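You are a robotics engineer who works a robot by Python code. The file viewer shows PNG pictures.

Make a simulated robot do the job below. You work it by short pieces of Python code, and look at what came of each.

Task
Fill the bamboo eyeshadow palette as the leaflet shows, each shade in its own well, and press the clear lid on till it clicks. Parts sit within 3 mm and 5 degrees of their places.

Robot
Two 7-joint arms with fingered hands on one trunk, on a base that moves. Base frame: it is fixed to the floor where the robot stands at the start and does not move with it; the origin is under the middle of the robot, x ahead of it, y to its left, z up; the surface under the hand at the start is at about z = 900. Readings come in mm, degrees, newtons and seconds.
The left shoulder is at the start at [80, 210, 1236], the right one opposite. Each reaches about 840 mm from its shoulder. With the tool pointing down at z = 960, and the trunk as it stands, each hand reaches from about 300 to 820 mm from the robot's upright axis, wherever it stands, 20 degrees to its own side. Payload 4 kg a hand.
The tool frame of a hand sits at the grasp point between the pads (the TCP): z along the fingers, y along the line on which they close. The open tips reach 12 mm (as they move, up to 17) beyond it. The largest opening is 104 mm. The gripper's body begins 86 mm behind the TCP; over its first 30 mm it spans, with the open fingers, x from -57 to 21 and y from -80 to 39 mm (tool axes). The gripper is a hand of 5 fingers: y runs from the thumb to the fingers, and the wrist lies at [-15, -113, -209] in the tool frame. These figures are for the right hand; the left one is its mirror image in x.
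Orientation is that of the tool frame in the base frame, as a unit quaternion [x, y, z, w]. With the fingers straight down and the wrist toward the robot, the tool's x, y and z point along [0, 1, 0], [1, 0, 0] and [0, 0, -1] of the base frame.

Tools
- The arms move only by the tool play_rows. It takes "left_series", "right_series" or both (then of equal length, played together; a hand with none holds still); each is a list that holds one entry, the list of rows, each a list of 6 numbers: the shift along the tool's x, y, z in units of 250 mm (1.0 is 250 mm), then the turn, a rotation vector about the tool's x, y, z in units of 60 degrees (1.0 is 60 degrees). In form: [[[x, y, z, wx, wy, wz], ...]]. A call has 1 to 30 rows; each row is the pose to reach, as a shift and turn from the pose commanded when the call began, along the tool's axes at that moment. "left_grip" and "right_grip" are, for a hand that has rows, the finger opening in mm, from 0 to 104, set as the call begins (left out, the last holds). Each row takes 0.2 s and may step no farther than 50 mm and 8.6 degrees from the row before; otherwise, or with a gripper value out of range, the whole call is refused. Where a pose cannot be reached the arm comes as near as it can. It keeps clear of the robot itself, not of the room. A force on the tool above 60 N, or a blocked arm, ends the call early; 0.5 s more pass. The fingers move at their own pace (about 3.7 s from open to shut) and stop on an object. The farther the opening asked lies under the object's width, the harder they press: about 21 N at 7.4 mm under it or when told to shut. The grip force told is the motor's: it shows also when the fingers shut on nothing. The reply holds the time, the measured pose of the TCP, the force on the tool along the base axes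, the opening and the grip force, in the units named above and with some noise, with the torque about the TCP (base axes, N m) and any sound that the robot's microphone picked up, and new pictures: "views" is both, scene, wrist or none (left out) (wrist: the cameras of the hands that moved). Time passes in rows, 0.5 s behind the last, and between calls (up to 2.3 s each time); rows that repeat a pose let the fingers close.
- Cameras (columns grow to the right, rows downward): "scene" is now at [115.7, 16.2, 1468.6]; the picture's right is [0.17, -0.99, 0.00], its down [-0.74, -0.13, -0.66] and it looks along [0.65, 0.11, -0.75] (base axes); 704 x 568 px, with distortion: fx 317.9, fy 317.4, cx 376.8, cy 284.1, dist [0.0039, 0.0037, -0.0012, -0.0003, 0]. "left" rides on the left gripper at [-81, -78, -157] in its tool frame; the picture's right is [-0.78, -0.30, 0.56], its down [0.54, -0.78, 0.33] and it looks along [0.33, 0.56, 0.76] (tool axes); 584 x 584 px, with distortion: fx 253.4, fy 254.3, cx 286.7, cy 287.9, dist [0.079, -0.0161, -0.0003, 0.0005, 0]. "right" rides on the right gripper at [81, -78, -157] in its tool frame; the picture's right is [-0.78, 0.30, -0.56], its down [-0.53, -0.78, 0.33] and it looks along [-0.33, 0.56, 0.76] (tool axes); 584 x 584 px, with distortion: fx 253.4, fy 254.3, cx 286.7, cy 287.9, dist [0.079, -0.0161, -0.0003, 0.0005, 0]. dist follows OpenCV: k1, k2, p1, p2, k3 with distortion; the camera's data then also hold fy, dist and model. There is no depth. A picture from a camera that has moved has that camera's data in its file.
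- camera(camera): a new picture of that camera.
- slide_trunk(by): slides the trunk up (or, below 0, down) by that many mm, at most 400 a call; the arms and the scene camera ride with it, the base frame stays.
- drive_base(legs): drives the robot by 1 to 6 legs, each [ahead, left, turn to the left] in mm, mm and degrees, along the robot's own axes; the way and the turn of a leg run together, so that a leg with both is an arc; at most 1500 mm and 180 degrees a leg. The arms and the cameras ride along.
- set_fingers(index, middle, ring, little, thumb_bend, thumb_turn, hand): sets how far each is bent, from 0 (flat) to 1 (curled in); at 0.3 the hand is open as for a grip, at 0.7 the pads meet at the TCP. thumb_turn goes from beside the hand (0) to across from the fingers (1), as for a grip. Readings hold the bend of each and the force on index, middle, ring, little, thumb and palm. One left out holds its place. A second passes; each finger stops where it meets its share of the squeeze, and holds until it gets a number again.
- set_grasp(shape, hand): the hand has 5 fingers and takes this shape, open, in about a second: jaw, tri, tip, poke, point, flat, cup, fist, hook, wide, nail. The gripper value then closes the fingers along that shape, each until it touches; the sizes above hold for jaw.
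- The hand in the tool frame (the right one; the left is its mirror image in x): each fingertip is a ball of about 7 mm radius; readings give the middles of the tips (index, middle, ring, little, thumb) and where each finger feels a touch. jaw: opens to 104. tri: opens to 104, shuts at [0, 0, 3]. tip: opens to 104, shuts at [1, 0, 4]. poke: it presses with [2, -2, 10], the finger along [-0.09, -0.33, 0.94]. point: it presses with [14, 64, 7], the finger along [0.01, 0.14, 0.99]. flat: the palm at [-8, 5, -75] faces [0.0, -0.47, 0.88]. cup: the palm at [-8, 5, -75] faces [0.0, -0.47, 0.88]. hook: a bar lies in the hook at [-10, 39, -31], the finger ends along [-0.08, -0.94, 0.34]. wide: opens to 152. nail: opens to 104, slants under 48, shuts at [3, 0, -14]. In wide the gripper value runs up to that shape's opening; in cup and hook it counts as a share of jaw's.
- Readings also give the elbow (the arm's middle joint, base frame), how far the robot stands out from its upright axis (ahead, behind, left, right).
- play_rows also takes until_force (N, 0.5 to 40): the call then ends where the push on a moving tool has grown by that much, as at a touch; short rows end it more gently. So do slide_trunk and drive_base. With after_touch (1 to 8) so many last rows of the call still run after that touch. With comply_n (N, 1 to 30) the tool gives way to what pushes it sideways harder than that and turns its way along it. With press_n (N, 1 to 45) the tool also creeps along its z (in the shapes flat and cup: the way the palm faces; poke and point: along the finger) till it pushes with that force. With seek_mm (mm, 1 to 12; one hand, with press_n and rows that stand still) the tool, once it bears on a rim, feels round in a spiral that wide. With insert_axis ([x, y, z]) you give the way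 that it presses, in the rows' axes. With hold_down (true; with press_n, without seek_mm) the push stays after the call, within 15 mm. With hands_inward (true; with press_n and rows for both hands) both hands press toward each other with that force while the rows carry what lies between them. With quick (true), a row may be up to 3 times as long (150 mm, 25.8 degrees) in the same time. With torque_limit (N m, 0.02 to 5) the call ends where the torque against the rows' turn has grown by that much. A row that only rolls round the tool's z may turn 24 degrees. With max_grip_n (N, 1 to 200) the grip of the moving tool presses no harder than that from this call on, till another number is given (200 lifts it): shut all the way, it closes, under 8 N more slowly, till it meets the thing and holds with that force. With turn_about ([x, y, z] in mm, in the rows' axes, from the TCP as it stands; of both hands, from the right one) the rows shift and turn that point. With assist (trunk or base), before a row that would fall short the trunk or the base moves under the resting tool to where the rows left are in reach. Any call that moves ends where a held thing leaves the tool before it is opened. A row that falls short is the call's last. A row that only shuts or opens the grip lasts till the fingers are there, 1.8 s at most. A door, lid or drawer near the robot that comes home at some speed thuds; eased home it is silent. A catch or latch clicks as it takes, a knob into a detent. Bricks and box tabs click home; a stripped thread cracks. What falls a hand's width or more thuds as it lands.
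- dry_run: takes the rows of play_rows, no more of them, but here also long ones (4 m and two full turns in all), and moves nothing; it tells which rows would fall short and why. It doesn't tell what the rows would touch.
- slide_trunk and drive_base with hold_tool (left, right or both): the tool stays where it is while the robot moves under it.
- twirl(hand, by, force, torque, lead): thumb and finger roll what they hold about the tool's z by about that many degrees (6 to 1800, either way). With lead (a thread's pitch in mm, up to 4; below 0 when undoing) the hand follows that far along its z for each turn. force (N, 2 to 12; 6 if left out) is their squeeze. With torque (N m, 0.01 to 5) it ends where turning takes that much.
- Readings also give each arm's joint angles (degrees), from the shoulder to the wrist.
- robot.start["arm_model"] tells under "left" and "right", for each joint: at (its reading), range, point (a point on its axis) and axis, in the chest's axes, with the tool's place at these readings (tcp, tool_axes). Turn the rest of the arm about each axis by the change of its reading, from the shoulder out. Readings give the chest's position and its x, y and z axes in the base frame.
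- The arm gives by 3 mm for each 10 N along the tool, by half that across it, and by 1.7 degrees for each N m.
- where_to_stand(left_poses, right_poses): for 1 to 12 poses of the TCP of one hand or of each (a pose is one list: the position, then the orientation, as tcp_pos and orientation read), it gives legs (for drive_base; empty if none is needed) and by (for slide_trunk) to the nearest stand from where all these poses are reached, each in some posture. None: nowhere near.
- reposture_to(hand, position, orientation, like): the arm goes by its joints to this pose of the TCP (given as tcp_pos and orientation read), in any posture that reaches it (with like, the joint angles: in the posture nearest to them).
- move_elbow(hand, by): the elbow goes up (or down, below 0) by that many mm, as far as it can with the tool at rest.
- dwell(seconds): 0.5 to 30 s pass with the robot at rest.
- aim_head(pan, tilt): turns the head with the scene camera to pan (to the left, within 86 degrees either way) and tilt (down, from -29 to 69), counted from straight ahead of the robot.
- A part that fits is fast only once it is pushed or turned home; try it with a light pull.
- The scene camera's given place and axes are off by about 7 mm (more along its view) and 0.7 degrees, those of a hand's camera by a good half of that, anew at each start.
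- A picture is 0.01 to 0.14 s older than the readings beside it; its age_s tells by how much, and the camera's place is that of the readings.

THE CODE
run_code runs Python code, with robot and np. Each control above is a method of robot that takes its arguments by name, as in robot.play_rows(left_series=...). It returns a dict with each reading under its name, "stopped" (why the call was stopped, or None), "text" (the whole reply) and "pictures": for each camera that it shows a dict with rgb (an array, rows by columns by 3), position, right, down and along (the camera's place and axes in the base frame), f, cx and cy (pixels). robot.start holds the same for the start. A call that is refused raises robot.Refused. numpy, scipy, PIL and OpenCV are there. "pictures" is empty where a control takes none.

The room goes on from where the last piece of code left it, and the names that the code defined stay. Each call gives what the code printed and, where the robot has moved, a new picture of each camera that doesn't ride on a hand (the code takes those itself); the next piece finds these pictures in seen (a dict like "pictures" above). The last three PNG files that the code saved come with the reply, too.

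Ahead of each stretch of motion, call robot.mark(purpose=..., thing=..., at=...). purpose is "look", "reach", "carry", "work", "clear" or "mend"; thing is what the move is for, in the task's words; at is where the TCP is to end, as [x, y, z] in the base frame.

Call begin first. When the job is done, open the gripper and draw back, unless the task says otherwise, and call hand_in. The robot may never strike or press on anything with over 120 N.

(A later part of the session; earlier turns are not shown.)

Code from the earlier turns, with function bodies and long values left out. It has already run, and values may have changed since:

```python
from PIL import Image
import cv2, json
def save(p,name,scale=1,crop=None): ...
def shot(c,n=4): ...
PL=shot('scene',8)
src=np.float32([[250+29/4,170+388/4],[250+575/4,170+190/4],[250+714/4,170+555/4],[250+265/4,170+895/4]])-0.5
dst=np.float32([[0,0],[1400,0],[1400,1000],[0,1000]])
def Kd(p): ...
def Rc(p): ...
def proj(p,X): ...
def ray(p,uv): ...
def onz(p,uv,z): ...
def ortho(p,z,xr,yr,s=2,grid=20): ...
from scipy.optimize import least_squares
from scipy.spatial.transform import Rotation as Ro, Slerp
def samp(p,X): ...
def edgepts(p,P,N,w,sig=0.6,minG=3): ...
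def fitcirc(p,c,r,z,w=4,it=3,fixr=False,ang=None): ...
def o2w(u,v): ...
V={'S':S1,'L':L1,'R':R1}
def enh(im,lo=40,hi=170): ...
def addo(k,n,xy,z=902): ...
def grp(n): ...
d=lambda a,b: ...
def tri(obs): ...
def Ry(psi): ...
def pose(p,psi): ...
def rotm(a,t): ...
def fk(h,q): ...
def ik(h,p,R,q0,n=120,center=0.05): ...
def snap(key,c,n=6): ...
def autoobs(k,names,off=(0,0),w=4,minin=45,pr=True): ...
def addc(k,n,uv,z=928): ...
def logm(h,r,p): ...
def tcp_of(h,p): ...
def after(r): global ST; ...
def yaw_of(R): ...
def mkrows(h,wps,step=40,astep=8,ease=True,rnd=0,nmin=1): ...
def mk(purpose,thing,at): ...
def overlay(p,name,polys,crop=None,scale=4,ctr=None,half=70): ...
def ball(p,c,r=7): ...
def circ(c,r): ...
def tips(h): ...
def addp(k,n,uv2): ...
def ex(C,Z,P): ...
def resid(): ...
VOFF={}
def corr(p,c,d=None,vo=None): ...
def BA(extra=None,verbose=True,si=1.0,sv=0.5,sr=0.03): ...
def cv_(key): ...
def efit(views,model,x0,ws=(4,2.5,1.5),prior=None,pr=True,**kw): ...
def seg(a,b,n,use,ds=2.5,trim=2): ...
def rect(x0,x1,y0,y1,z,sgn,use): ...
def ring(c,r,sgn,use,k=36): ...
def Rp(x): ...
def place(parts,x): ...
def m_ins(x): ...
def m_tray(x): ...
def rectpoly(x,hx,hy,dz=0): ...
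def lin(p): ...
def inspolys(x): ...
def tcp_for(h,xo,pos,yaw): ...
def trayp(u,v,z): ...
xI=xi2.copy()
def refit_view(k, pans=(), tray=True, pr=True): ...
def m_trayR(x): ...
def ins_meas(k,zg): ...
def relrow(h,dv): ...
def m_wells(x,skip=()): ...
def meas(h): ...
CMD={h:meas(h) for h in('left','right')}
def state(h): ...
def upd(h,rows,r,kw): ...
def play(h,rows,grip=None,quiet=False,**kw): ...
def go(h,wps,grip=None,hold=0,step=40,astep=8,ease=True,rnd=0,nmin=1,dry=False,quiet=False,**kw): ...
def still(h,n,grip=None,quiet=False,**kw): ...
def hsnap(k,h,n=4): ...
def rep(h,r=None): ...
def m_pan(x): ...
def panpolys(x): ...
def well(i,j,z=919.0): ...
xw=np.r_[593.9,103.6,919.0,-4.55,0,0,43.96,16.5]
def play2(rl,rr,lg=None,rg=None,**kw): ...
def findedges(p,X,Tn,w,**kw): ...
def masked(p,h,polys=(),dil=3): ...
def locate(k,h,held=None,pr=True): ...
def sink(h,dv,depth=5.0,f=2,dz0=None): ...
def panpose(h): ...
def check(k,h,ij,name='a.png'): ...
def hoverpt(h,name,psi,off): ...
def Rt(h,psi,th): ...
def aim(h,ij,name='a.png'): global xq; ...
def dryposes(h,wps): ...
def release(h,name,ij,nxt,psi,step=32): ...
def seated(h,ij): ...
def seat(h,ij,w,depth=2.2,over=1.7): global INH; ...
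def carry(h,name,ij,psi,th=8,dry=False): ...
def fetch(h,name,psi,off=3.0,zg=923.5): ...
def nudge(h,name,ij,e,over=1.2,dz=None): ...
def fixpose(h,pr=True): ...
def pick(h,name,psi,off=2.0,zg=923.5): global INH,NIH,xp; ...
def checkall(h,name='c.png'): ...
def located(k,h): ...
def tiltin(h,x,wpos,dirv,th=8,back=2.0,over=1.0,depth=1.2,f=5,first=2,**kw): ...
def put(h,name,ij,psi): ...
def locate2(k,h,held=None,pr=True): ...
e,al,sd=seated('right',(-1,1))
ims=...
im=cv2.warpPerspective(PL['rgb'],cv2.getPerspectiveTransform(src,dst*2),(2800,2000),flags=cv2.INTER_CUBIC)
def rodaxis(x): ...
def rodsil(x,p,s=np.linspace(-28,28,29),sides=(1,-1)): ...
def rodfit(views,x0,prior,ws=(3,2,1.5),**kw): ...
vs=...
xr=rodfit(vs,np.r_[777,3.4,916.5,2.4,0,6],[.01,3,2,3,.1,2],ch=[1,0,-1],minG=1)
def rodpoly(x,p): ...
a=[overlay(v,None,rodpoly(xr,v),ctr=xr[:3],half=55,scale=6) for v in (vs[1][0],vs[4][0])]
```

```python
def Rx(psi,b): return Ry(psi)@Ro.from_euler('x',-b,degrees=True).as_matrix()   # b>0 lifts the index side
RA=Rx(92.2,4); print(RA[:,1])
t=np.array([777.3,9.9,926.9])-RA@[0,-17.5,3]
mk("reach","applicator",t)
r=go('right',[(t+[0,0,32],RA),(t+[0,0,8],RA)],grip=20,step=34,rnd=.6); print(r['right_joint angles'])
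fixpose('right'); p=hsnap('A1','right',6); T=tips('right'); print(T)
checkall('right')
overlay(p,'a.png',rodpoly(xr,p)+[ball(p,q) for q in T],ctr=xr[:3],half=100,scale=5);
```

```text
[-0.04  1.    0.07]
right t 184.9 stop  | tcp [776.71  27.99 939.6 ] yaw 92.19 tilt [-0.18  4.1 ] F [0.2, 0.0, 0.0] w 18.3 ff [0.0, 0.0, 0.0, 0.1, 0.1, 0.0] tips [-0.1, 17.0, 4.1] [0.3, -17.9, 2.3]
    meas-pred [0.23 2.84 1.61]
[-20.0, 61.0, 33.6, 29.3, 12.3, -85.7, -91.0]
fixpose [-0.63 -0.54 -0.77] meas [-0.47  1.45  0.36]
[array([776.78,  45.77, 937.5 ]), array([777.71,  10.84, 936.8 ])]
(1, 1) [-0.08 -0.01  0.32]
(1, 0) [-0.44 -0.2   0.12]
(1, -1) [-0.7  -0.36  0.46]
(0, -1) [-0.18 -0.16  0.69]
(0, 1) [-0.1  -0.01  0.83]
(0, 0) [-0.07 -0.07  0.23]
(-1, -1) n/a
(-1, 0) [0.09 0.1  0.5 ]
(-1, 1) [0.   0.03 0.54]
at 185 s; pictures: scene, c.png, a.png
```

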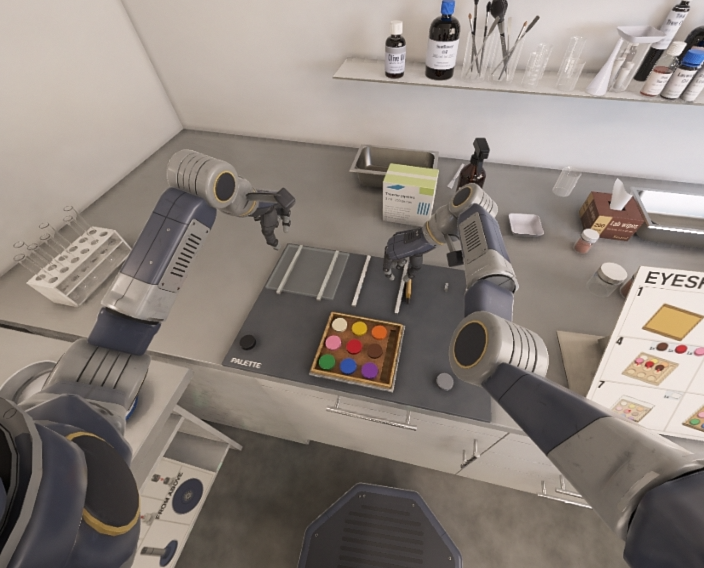

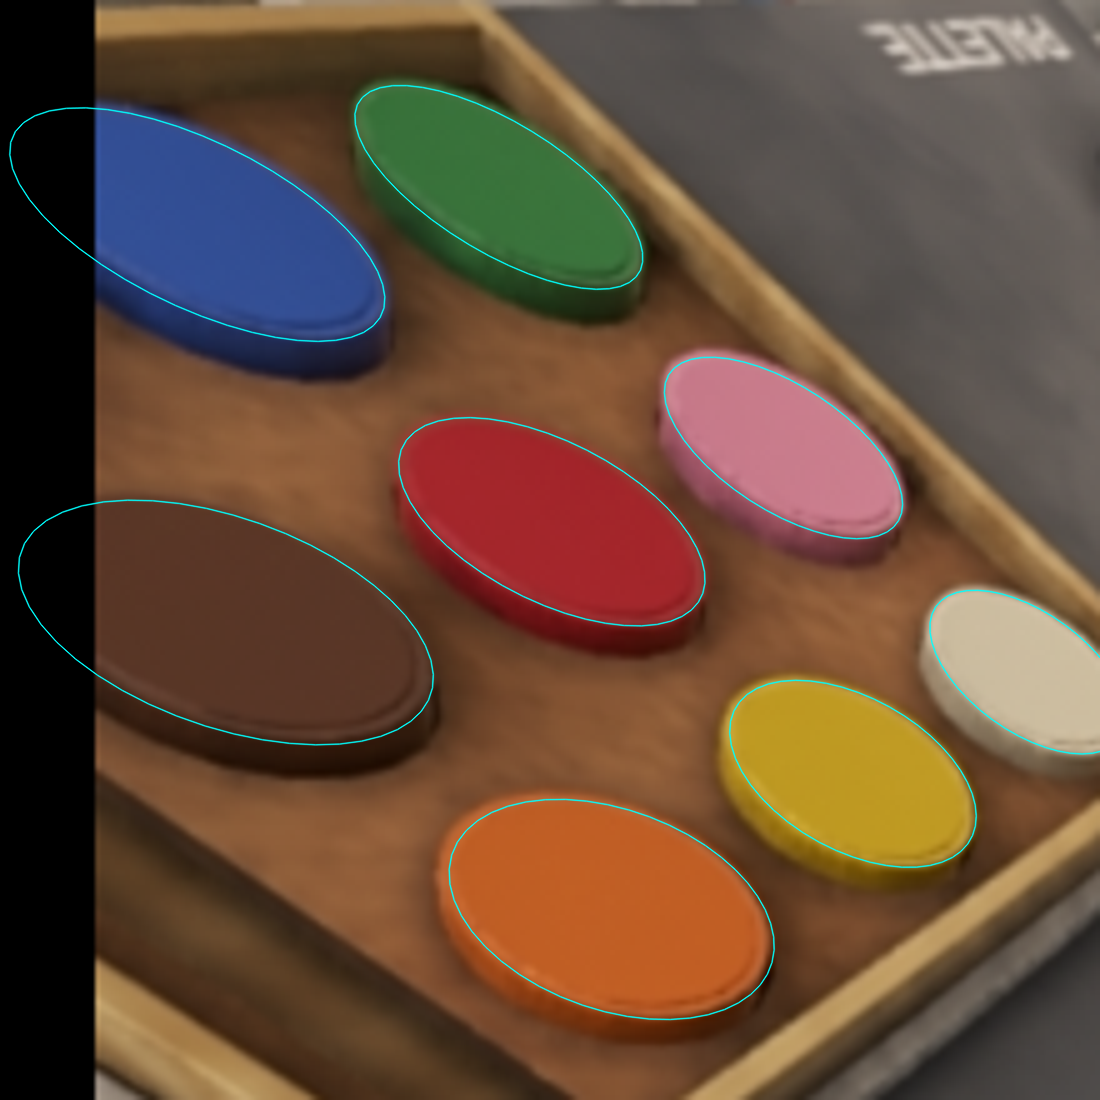

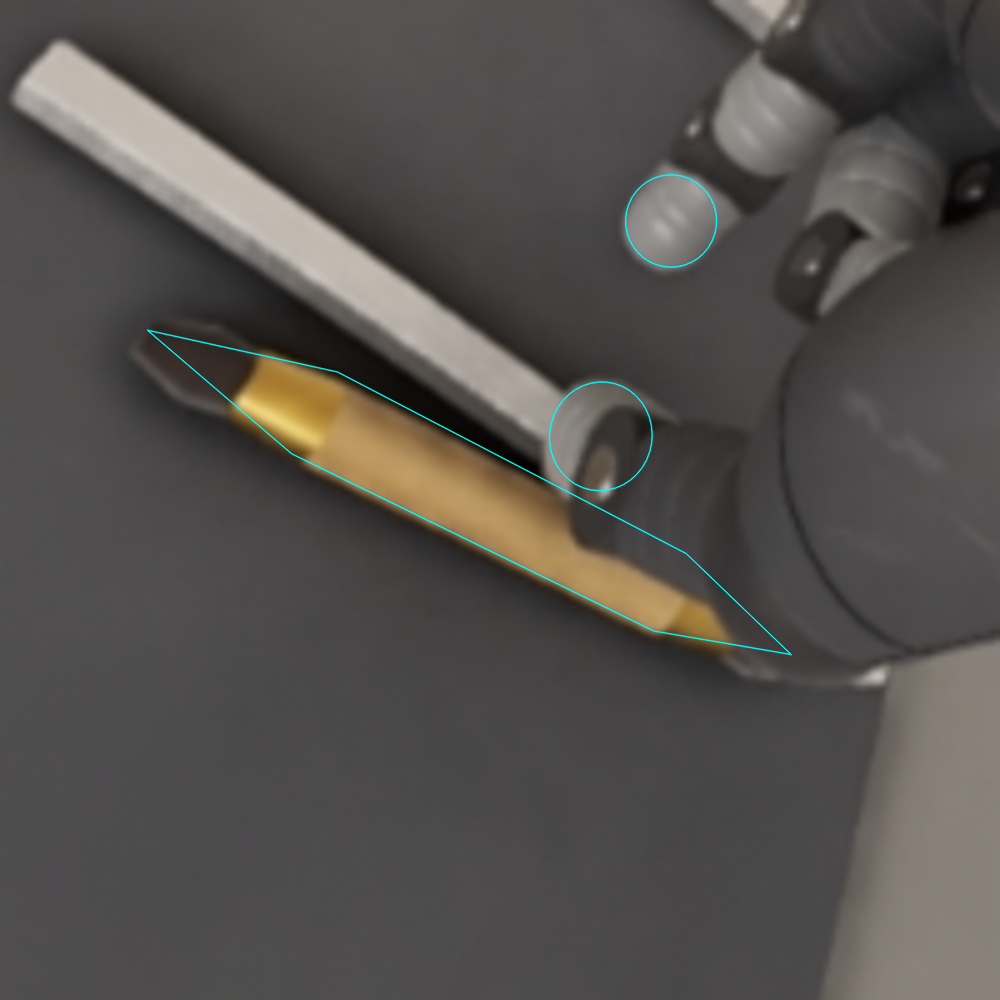

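```python
p0,Ra=state('right')
r=go('right',[(p0+[-1,-1.5,-4],None),(p0+[-1,-1.5,-11.5],None)],step=2,ease=False,until_force=1.8)
fixpose('right'); p=hsnap('A2','right',4); T=tips('right'); print(T)
overlay(p,'a.png',rodpoly(xr,p)+[ball(p,q) for q in T],ctr=xr[:3],half=100,scale=4);
```

```text
right t 186.7 stop stopped in row 6 (right hand): the force on the tool changed by as muc | tcp [776.24  27.53 931.26] yaw 92.17 tilt [-0.24  4.1 ] F [-0.4, -0.3, 0.0] w 18.4 ff [0.0, 0.0, 0.0, 0.0, 0.0, 0.0] tips [-0.1, 17.0, 4.1] [0.3, -17.9, 2.3]
    meas-pred [-0.32  1.68  0.  ]
fixpose [-0.25  0.59 -0.61] meas [-0.48  1.77 -0.61]
[array([775.94,  44.18, 929.  ]), array([776.87,   9.26, 928.29])]
at 187 s; pictures: scene, a.png
```

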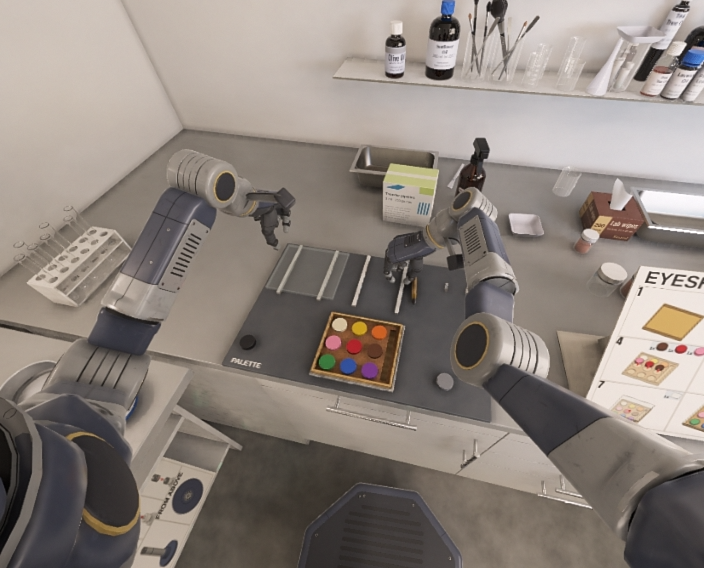

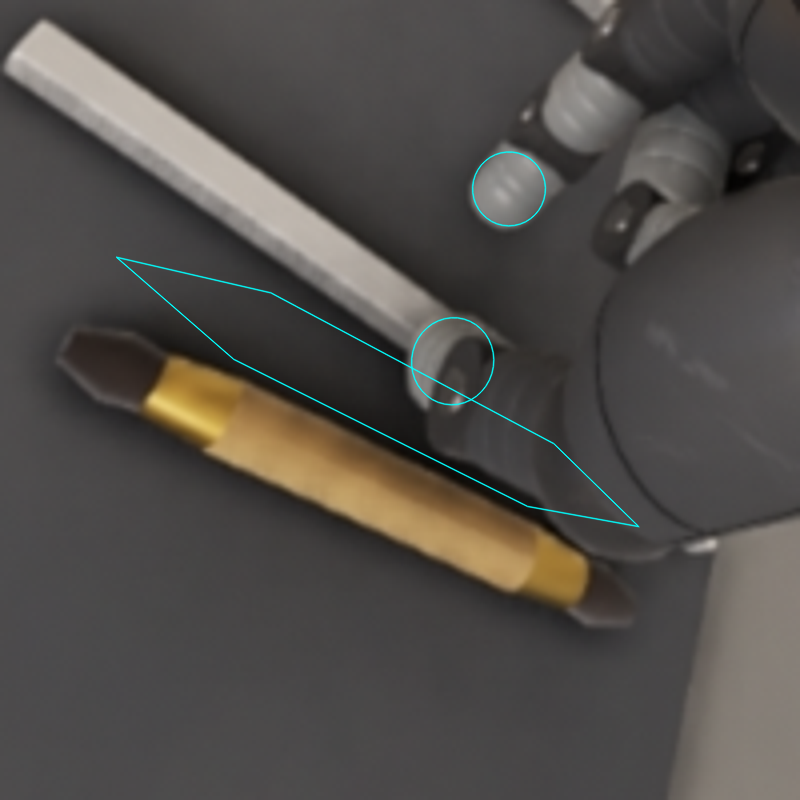

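```python
fixpose('right'); p=hsnap('A3','right',6); snap('S30','scene',4)
Image.fromarray(np.hstack([enh(ortho(v,916.1,(700,860),(-70,30),6,10),20,220) for v in (p,cv_('S30'))])).save('a.png')
```

```text
fixpose [-0.   -0.01 -0.  ] meas [-0.48  1.76 -0.62]
at 187 s; pictures: a.png
```

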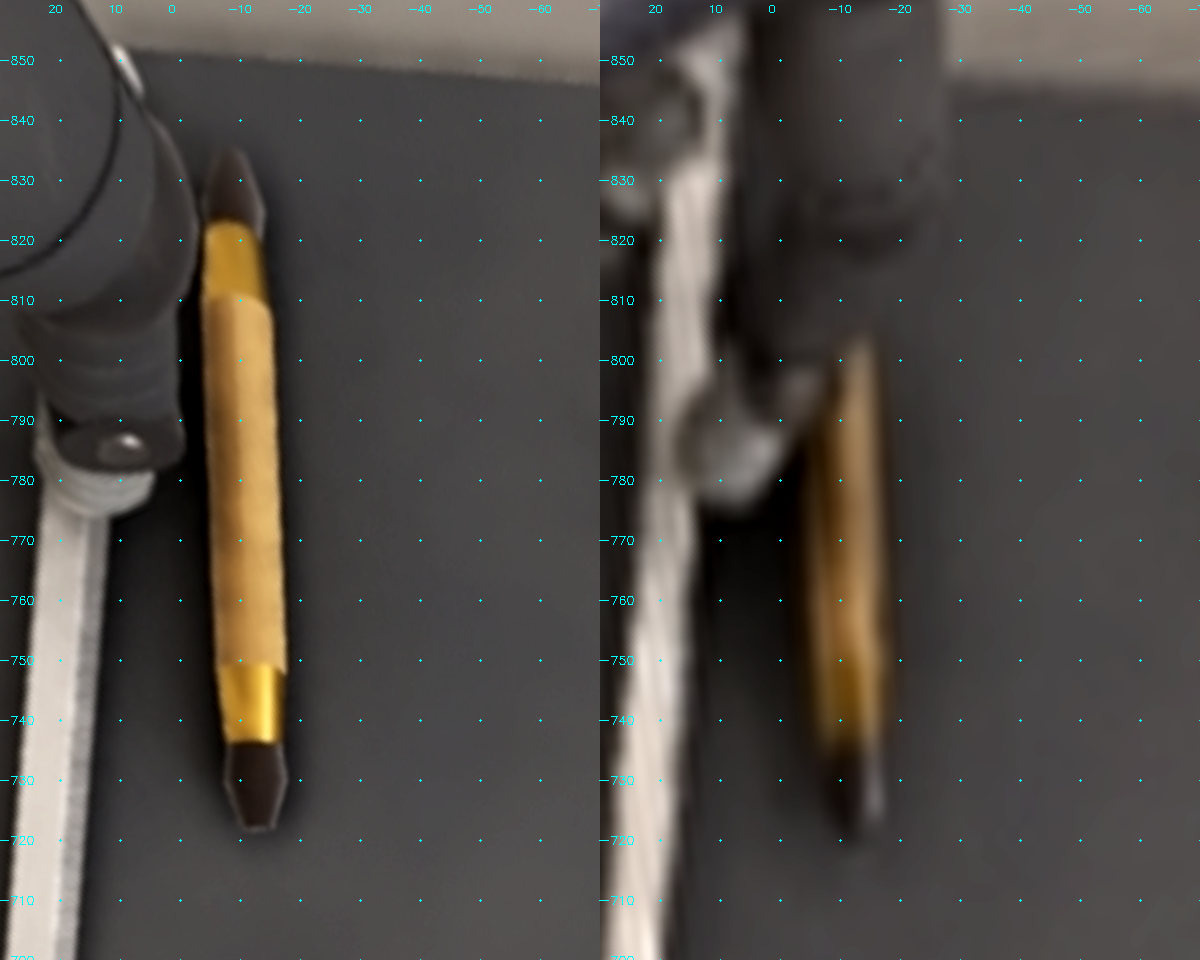

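```python
RA=Rx(92.1,2.5); p0,Ra=state('right')
t=np.array([778.4,-15,922.])
mk("reach","applicator",t)
r=go('right',[(p0+[0,-2,8],None),(t+[0,0,17],RA),(t+[0,0,11],RA)],step=14,rnd=.3)
fixpose('right'); p0,Ra=state('right')
r=go('right',[(np.r_[t[:2],p0[2]-3],RA),(t-[0,0,3],RA)],step=2.5,ease=False,until_force=2.5)
fixpose('right'); p=hsnap('A4','right',4); T=tips('right'); print(T)
overlay(p,'a.png',[ball(p,q) for q in T],ctr=t,half=100,scale=4);
```

```text
right t 188.5 stop  | tcp [778.26 -15.44 932.97] yaw 92.09 tilt [0.02 2.51] F [1.0, -0.9, -0.2] w 18.4 ff [0.1, 0.0, 0.1, 0.0, 0.1, 0.0] tips [-0.1, 17.0, 4.1] [0.3, -17.9, 2.3]
    meas-pred [-0.46 -1.48 -0.09]
fixpose [ 0.54  1.68 -0.28] meas [ 0.22  0.64 -0.35]
right t 190.2 stop stopped in row 6 (right hand): the force on the tool changed by as muc | tcp [778.75 -14.99 922.38] yaw 92.16 tilt [0.02 2.58] F [0.4, -0.7, 0.7] w 18.5 ff [0.0, 0.0, 0.1, 0.1, 0.4, 0.0] tips [-0.1, 17.0, 4.1] [0.3, -17.9, 2.3]
    right_touch [None, None, None, None, [3.8, -21.0, 11.5]]
    meas-pred [ 1.17  0.03 -0.01]
fixpose [ 0.31 -0.45 -0.3 ] meas [ 1.13 -0.43 -0.31]
[array([777.9 ,   2.62, 919.35]), array([778.81, -32.32, 919.58])]
at 190 s; pictures: scene, a.png
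```

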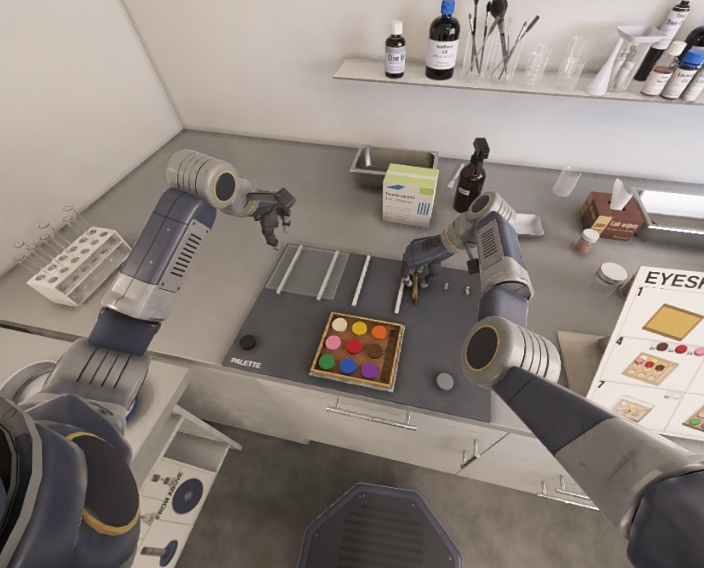

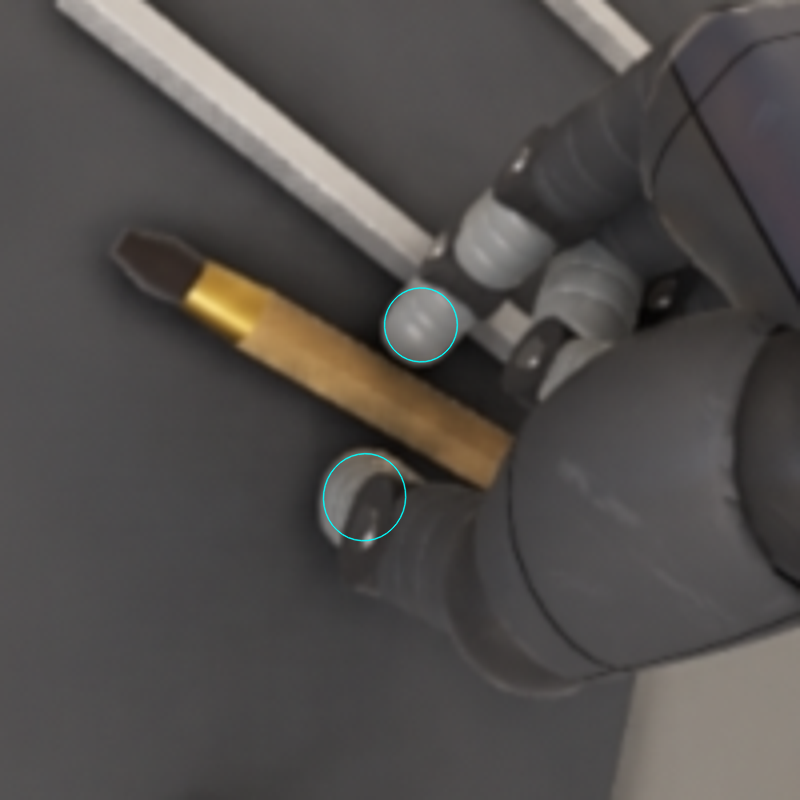

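```python
r=still('right',4,grip=0,max_grip_n=3.5,press_n=2)
fixpose('right'); p=hsnap('A5','right',4)
xr=rodfit([(masked(p,'right'),(1,-1))],np.r_[778.5,-15,916.1,2.1,0,5.6],[.01,4,.1,4,.1,.2],ws=(5,3,2,1.5),ch=[1,0,-1],minG=.7)
p0,Ra=state('right'); RIH=(Ra.T@(xr[:3]-p0),Ra.T@rodaxis(xr)); print(RIH)
a=overlay(p,None,rodpoly(xr,p),ctr=xr[:3],half=90,scale=4)
mk("carry","applicator",[590,31,936])
r=go('right',[(p0+[0,0,20],None)],step=6)
p=hsnap('A6','right',4); p0,Ra=state('right')
b=overlay(p,None,[],ctr=p0+Ra@RIH[0],half=90,scale=4); Image.fromarray(np.hstack([a,b])).save('a.png')
```

```text
right t 192.2 stop  | tcp [778.51 -14.38 924.31] yaw 92.11 tilt [0.1  2.58] F [-0.2, -0.1, 2.0] w 0.2 ff [5.1, 0.0, 0.1, 0.1, 4.3, 0.0] tips [1.6, 8.1, 4.6] [-0.6, -12.6, 3.3]
    right_mean force [-0.81, 0.2, 2.93]
    right_touch [[1.0, 3.7, 7.2], None, None, None, [0.5, -5.9, 5.3]]
    meas-pred [0.25 0.54 0.  ]
fixpose [ 0.36 -0.    0.09] meas [0.53 0.38 0.09]
rod [778.5  -16.1  916.1    5.36   0.     5.28] 42 37
(array([-0.25, -2.1 ,  8.04]), array([-1.  ,  0.06,  0.01]))
right t 193.3 stop stopped in row 5 (right hand): the held thing left the tool; the comma | tcp [778.47 -14.7  940.95] yaw 92.13 tilt [0.09 2.5 ] F [-0.1, 0.6, 0.2] w 1.9 ff [0.1, 0.0, 0.0, 0.0, 0.0, 0.0] tips [1.6, 3.7, 2.8] [1.3, -8.1, 1.8]
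    meas-pred [ 1.03 -1.07  0.  ]
at 193 s; pictures: scene, a.png
```

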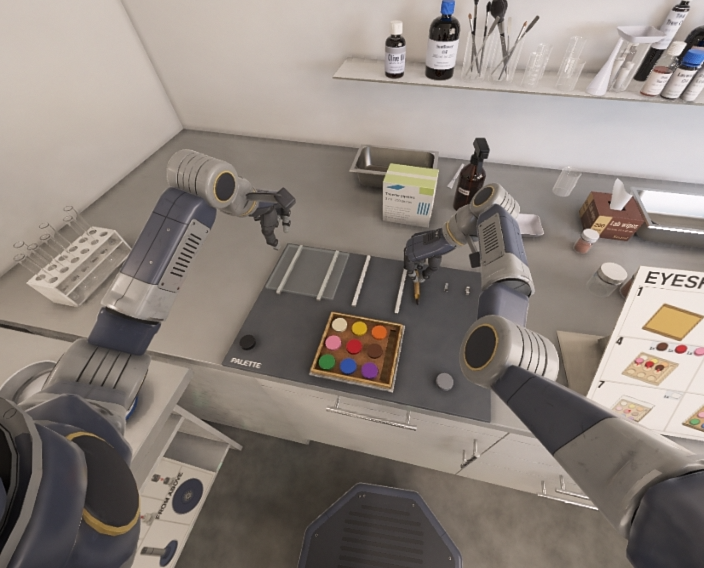

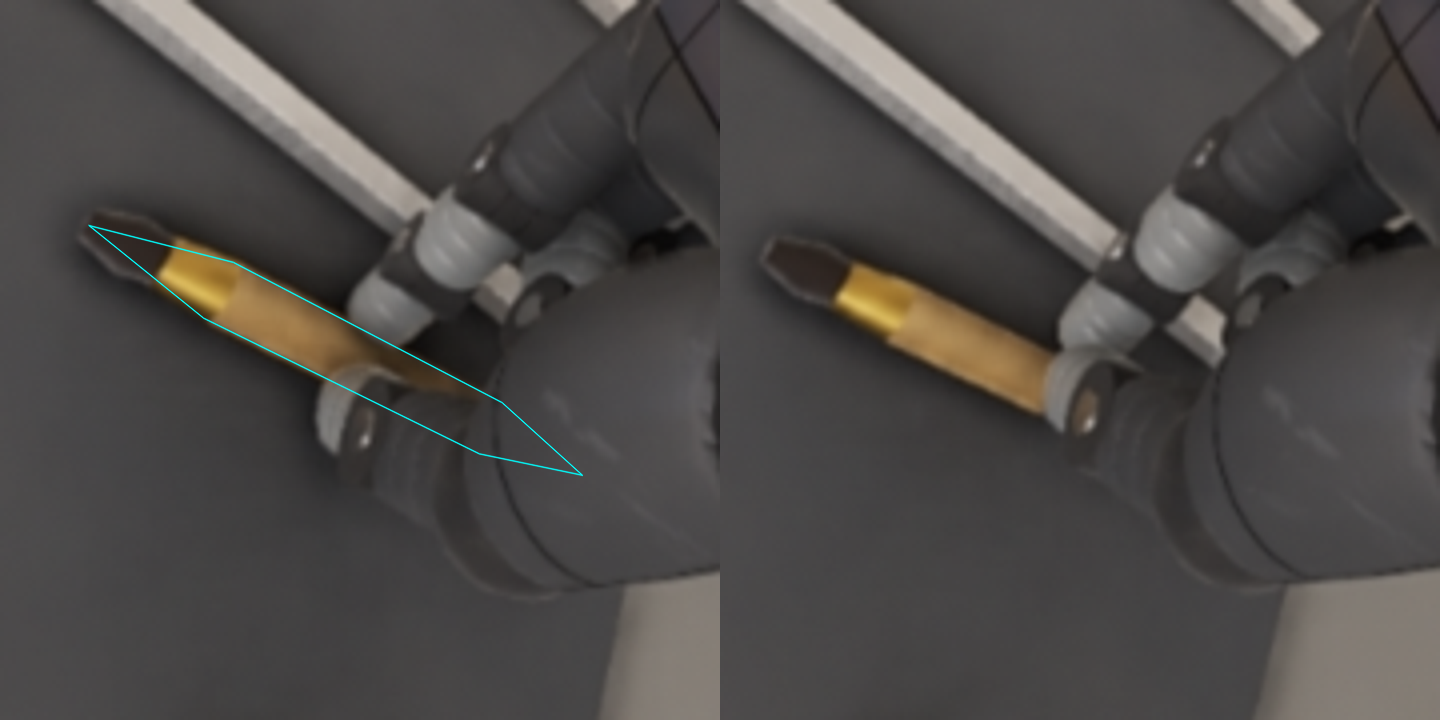

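```python
CMD['right']=meas('right')
mk("mend","applicator",[781,-27,904])
r=robot.set_grasp(shape='nail',hand='right'); after(r)
r=go('right',[([781,-20,937],93)],grip=22,nmin=12)
fixpose('right'); p=hsnap('A7','right',6); T=tips('right'); print(T)
snap('L31','left',6); VOFF['L31']=np.zeros(6); snap('S31','scene',6)
Image.fromarray(np.hstack([enh(ortho(v,916.1,(700,860),(-100,30),5,10),20,220) for v in (p,cv_('S31'))])).save('a.png')
save(V['L31'],'l.png',2)
```

```text
right t 197.4 stop  | tcp [780.81 -19.65 936.78] yaw 93.08 tilt [-0.05  0.22] F [1.4, 0.0, 0.1] w 21.6 ff [0.0, 0.0, 0.1, 0.0, 0.0, 0.0] tips [2.8, 18.6, -13.0] [2.7, -19.6, -15.1]
    meas-pred [-0.65  1.16 -0.74]
fixpose [ 0.37 -0.68  0.42] meas [-0.08  0.13 -0.09]
[array([776.65,  -0.6 , 949.43]), array([778.8 , -38.74, 951.38])]
at 197 s; pictures: scene, a.png, l.png
```

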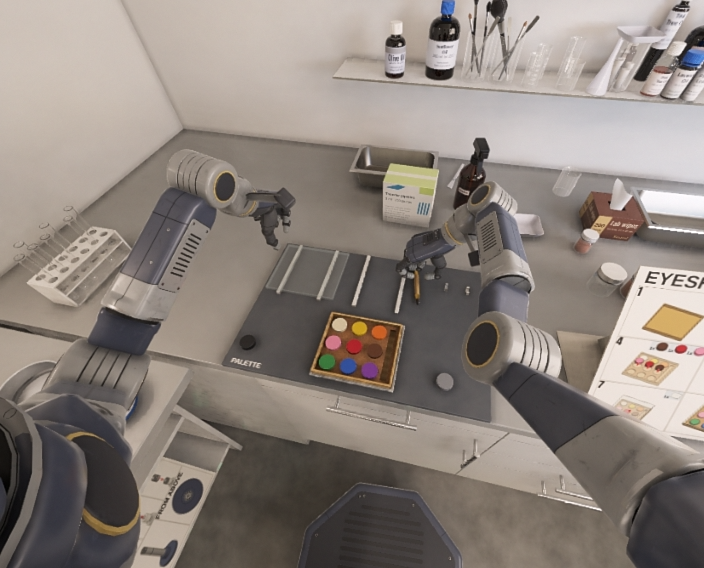

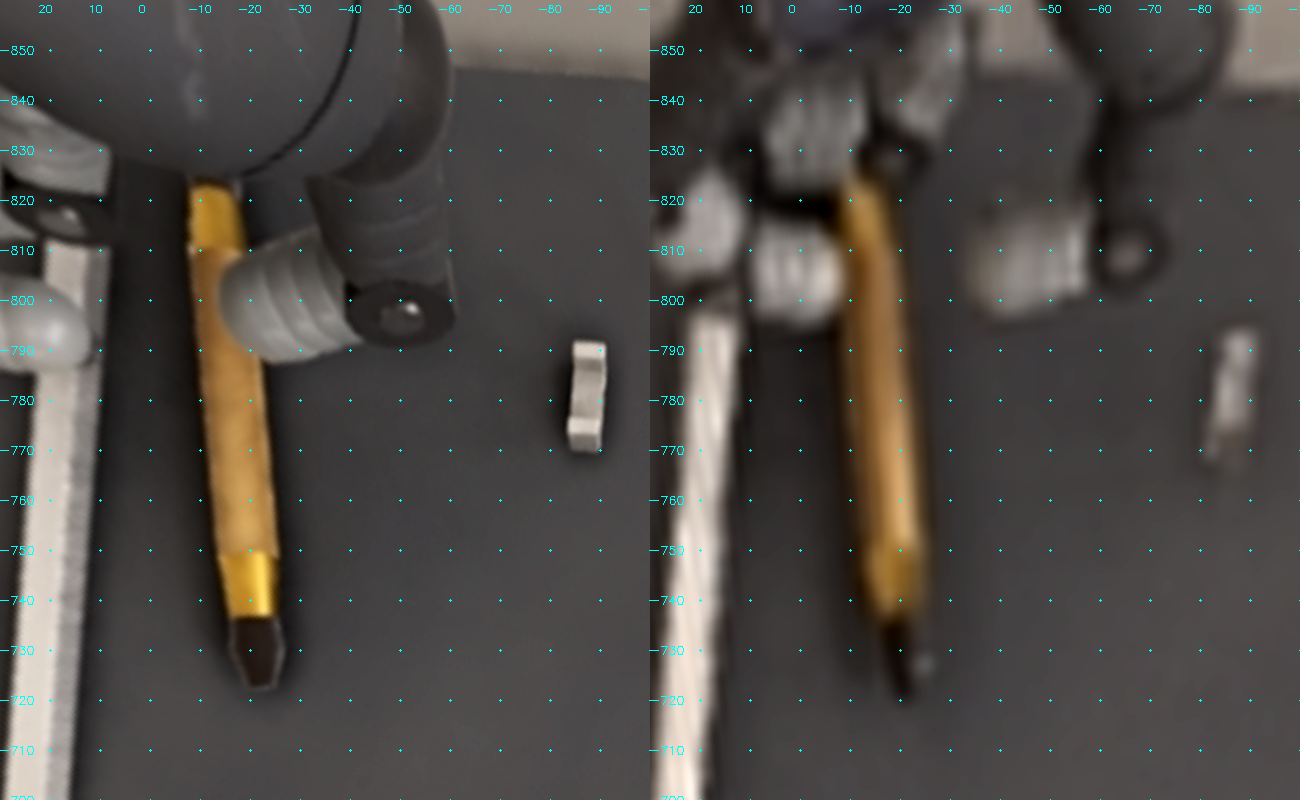

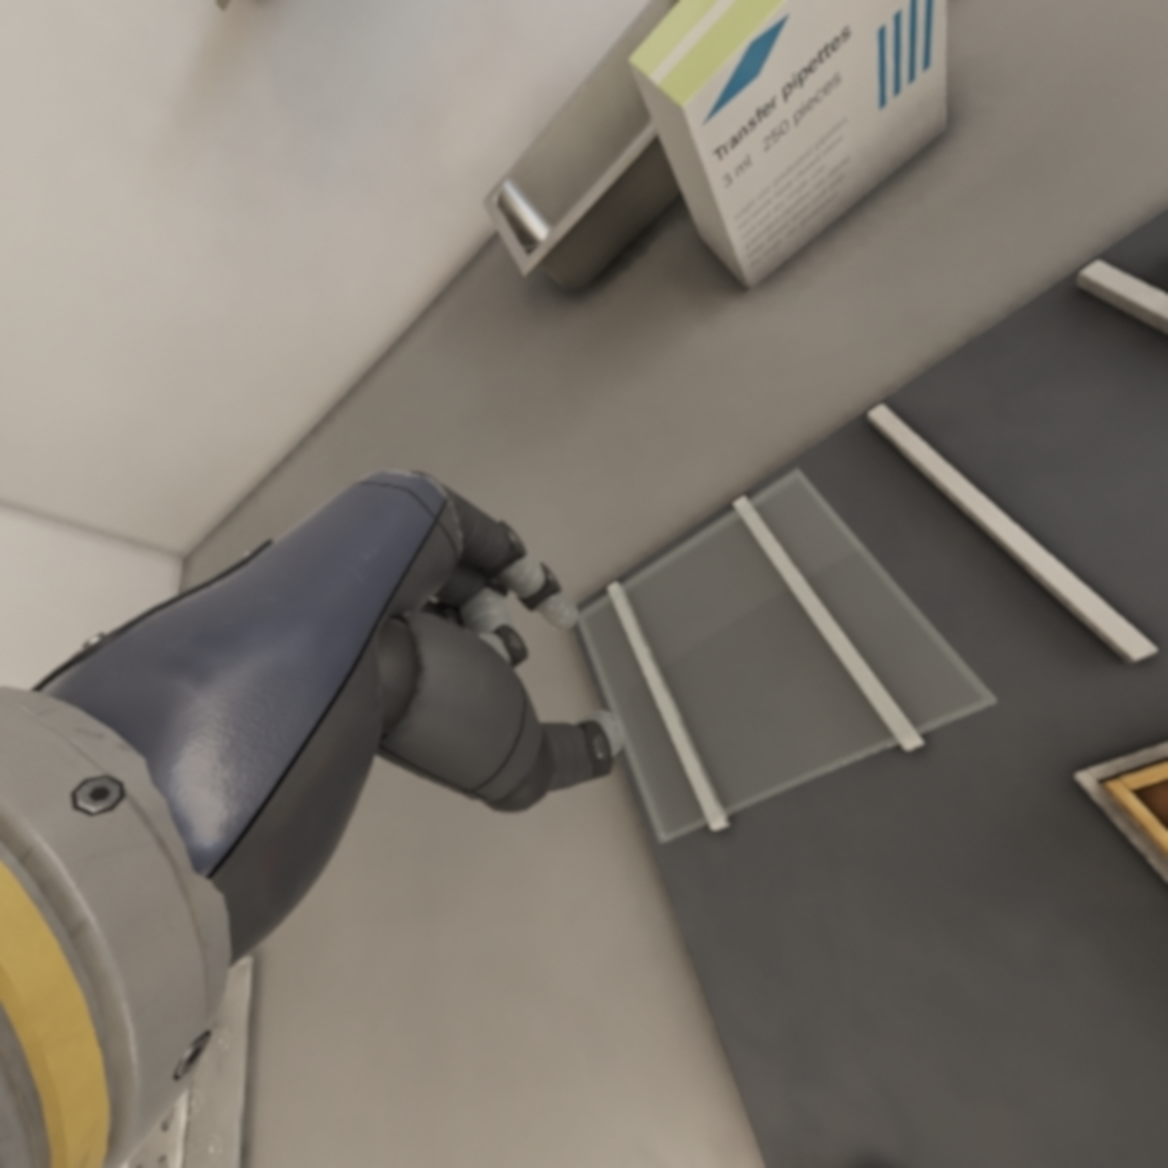

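```python
r=go('right',[([781.8,-21.3,914],95.5)],step=14); print(r['right_joint angles'])
fixpose('right')
r=go('right',[([781.8,-21.5,909],None),([782.3,-26.5,904.5],None),([782.3,-26.5,900],None)],step=2,ease=False,until_force=3)
fixpose('right'); p=hsnap('A8','right',4); T=tips('right'); print(T)
overlay(p,'a.png',[],ctr=np.mean(T,0),half=100,scale=4);
```

```text
right t 199.2 stop  | tcp [781.57 -21.52 914.24] yaw 95.38 tilt [-0.04  0.09] F [-0.1, -0.3, 0.1] w 21.6 ff [0.0, 0.0, 0.1, 0.1, 0.0, 0.1] tips [2.8, 18.6, -13.0] [2.7, -19.6, -15.1]
    meas-pred [-0.76 -0.73  0.81]
[-14.1, 61.4, 30.1, 24.0, 10.9, -85.8, -97.0]
fixpose [ 0.31  0.75 -0.21] meas [-0.23  0.24  0.36]
right t 201.3 stop  | tcp [782.42 -26.28 900.55] yaw 95.35 tilt [-0.09  0.1 ] F [0.1, 0.4, 2.9] w 22.7 ff [2.0, 0.0, 0.0, 0.0, 1.5, 0.0] tips [2.2, 18.4, -14.9] [2.7, -19.6, -15.1]
    right_touch [[-1.8, 38.9, -20.1], None, None, None, [1.9, -19.2, -6.8]]
    meas-pred [0.38 0.72 1.82]
fixpose [-0.14  0.76 -2.57] meas [ 0.13  1.27 -1.3 ]
[array([778.67,  -8.96, 918.06]), array([781.72, -46.84, 918.19])]
at 201 s; pictures: scene, a.png
```

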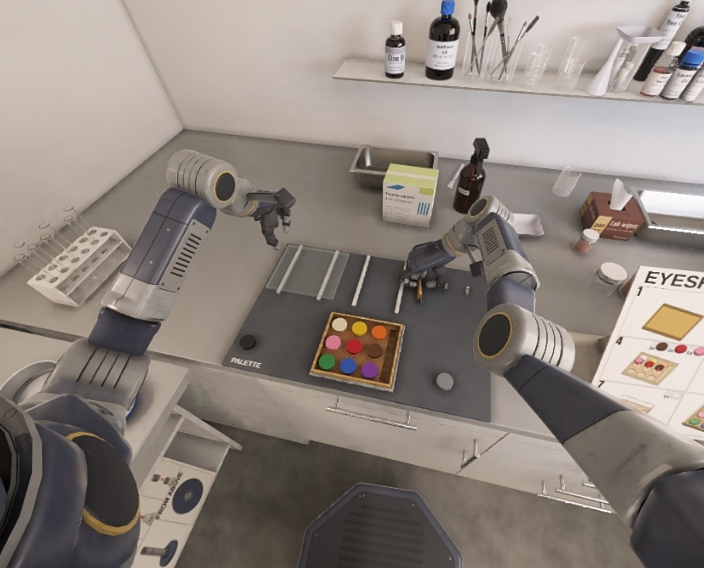

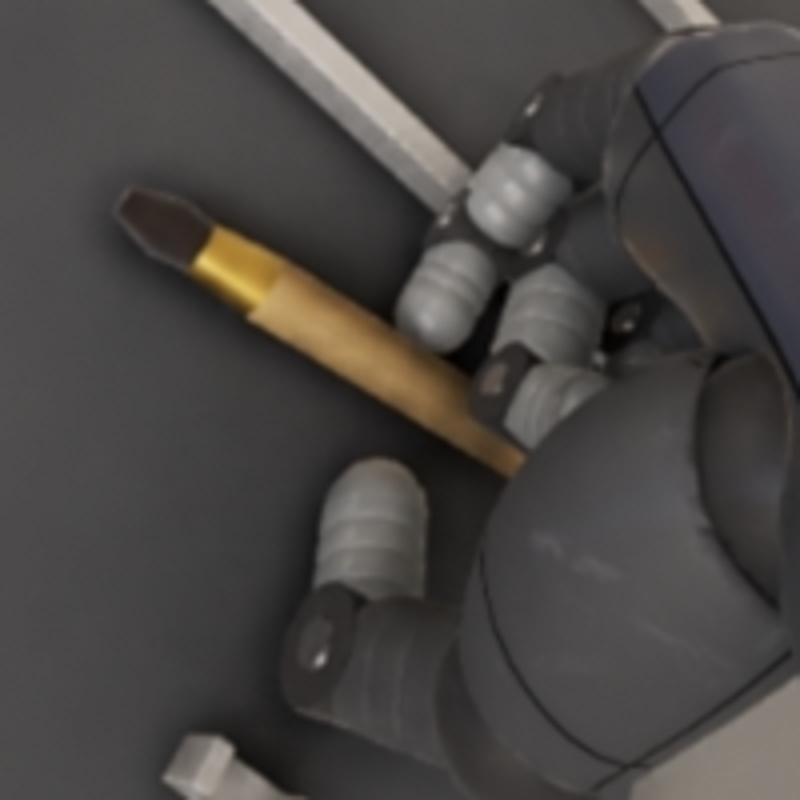

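```python
r=still('right',5,grip=0,max_grip_n=5,press_n=3)
fixpose('right'); p=hsnap('A9','right',4); T=tips('right'); print(T)
overlay(p,'a.png',[],ctr=np.mean(T,0),half=100,scale=4);
```

```text
right t 203.5 stop  | tcp [782.83 -26.38 904.5 ] yaw 95.29 tilt [-0.11  0.2 ] F [-0.7, 1.2, 3.4] w 7.1 ff [6.4, 0.1, 0.0, 0.0, 3.2, 0.0] tips [3.7, 8.9, -14.4] [1.8, -12.0, -16.4]
    right_mean force [0.47, 1.46, 2.86]
    right_touch [[4.8, 8.8, -10.1], None, None, None, [3.3, -6.6, -14.7]]
    meas-pred [0.93 2.24 0.  ]
fixpose [ 0.13 -0.75  1.99] meas [0.79 0.81 1.99]
[array([778.22, -17.15, 916.95]), array([782.04, -37.8 , 918.87])]
at 204 s; pictures: scene, a.png
```

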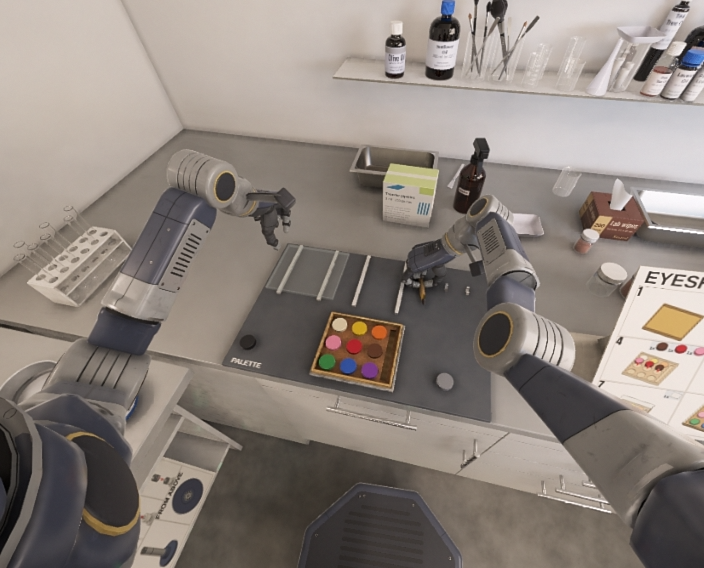

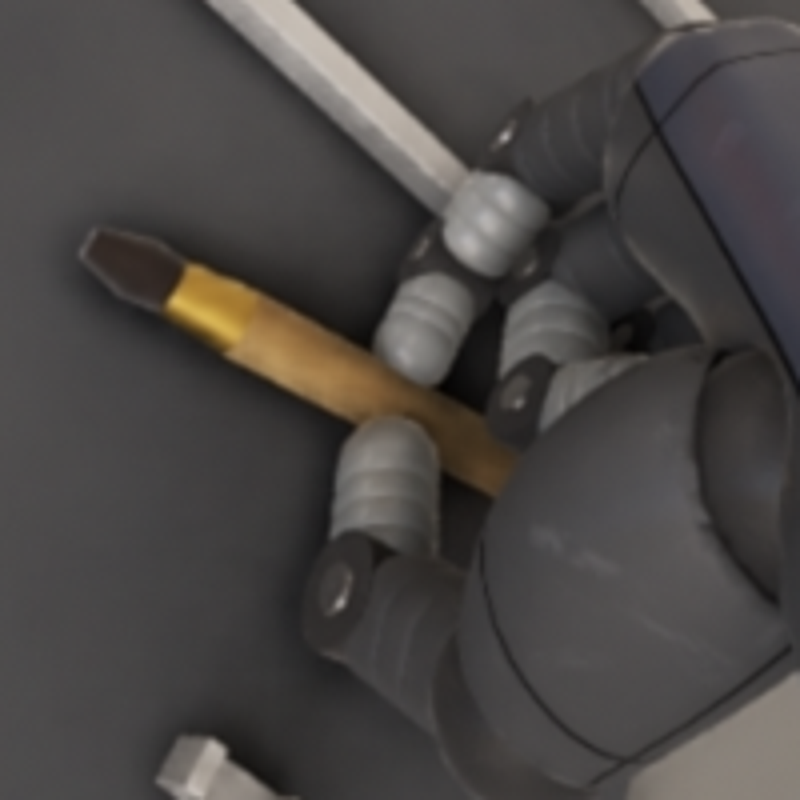

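```python
xr=rodfit([(masked(p,'right'),(1,-1))],np.r_[779.5,-28,916.1,6,0,5.5],[.01,4,.1,4,.1,.1],ws=(5,3,2,1.5),ch=[1,0,-1],minG=.7)
p0,Ra=state('right'); RIH=(Ra.T@(xr[:3]-p0),Ra.T@rodaxis(xr)); print(RIH)
mk("carry","applicator",[590,31,922])
r=go('right',[(p0+[0,0,30],None)],step=7)
fixpose('right'); p=hsnap('A10','right',4); p0,Ra=state('right'); snap('S32','scene',4)
a=overlay(p,None,[],ctr=p0+Ra@RIH[0],half=90,scale=4); b=overlay(cv_('S32'),None,[],ctr=p0+Ra@RIH[0],half=36,scale=10); Image.fromarray(np.hstack([a,b])).save('a.png')
```

```text
rod [779.5  -27.78 916.09   8.01   0.     5.28] 37 35
(array([  3.41,  -1.8 , -13.58]), array([-1.  ,  0.05, -0.  ]))
right t 205.0 stop  | tcp [782.74 -25.81 932.07] yaw 95.29 tilt [-0.09  0.14] F [0.7, 0.3, -0.5] w 5.9 ff [3.8, 0.0, 0.0, 0.1, 3.6, 0.0] tips [3.4, 9.3, -12.2] [2.3, -12.0, -14.9]
    right_touch [[2.9, 4.2, -13.3], None, None, None, [3.4, -5.7, -13.6]]
    meas-pred [ 0.12 -0.6  -1.45]
fixpose [0.08 1.21 1.  ] meas [ 0.17  0.79 -0.02]
at 205 s; pictures: scene, a.png
```

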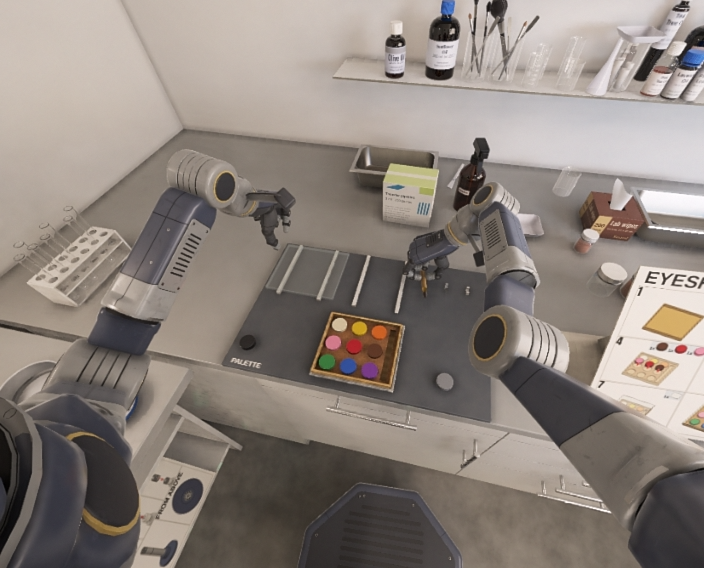

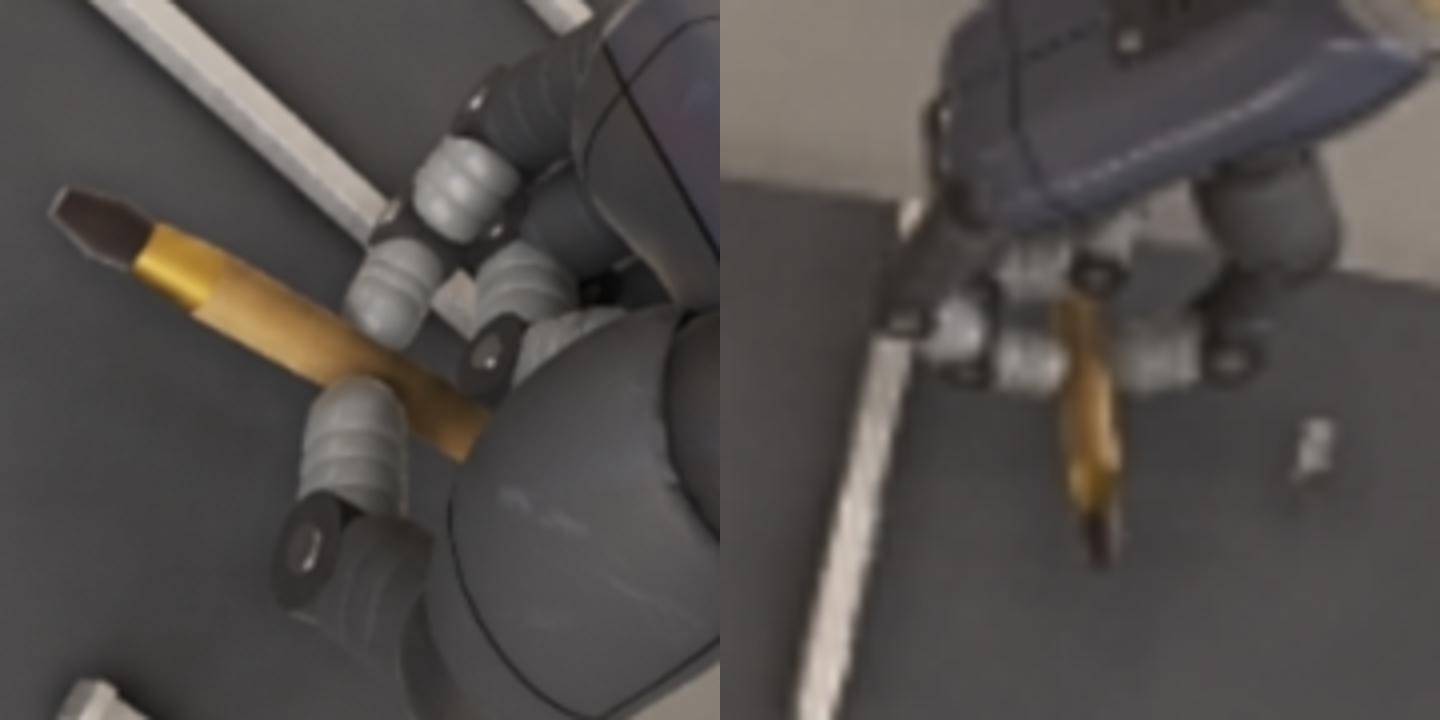

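```python
# slot in the insert frame, from the early views
xI2=efit([lin(cv_(k)) for k in('R','R2','R4','R5')],m_ins,xI,prior=[5,5,.2,5,.02,.02,1,1,3,3,3],minG=2)
xs=efit([lin(cv_(k)) for k in('R','R2','R4','R5')],lambda s:place(rect(-s[0],s[0],s[1]-s[2],s[1]+s[2],0,-1,0),xI2),np.array([56.5,-71.5,6.]),ws=(1.5,1.2),minG=1.5)
def slotc(z): return np.r_[(xw[:3]+Rp(xw)@[0,xs[1],0])[:2],z]
psiS=xw[3]+90-2.7
t=slotc(941)-Ry(psiS)@np.array([3.4,-1,-13.5]); print(t)
r=go('right',[(t+[0,0,8],psiS),(t,psiS)],step=26,rnd=.5)
fixpose('right'); p=hsnap('A11','right',6); snap('S33','scene',8)
save(p,'r.png',2)
```

```text
fit [669.37 -92.99 915.05  83.4    0.02  -0.01  43.95  16.5   65.43  65.45  85.38] sd [0.04 0.02 0.06 0.01 0.02 0.02 0.02 0.02 0.02 3.   0.07] n 941 inl 931
fit [ 57.6  -72.57   6.4 ] sd [0.02 0.03 0.03] n 545 inl 525
[592.33  31.56 927.5 ]
right t 208.1 stop  | tcp [592.04  31.82 927.21] yaw 83.08 tilt [ 0.1  -0.07] F [1.0, -0.7, 0.4] w 6.5 ff [4.3, 0.1, 0.1, 0.0, 4.4, 0.1] tips [3.8, 9.3, -13.9] [2.3, -12.0, -14.9]
    right_touch [[3.8, 3.4, -13.1], None, None, None, [3.8, -7.2, -14.2]]
    meas-pred [-0.96  0.88 -0.97]
fixpose [-0.11  0.52  0.07] meas [-0.79  1.14 -0.61]
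at 208 s; pictures: scene, r.png
```

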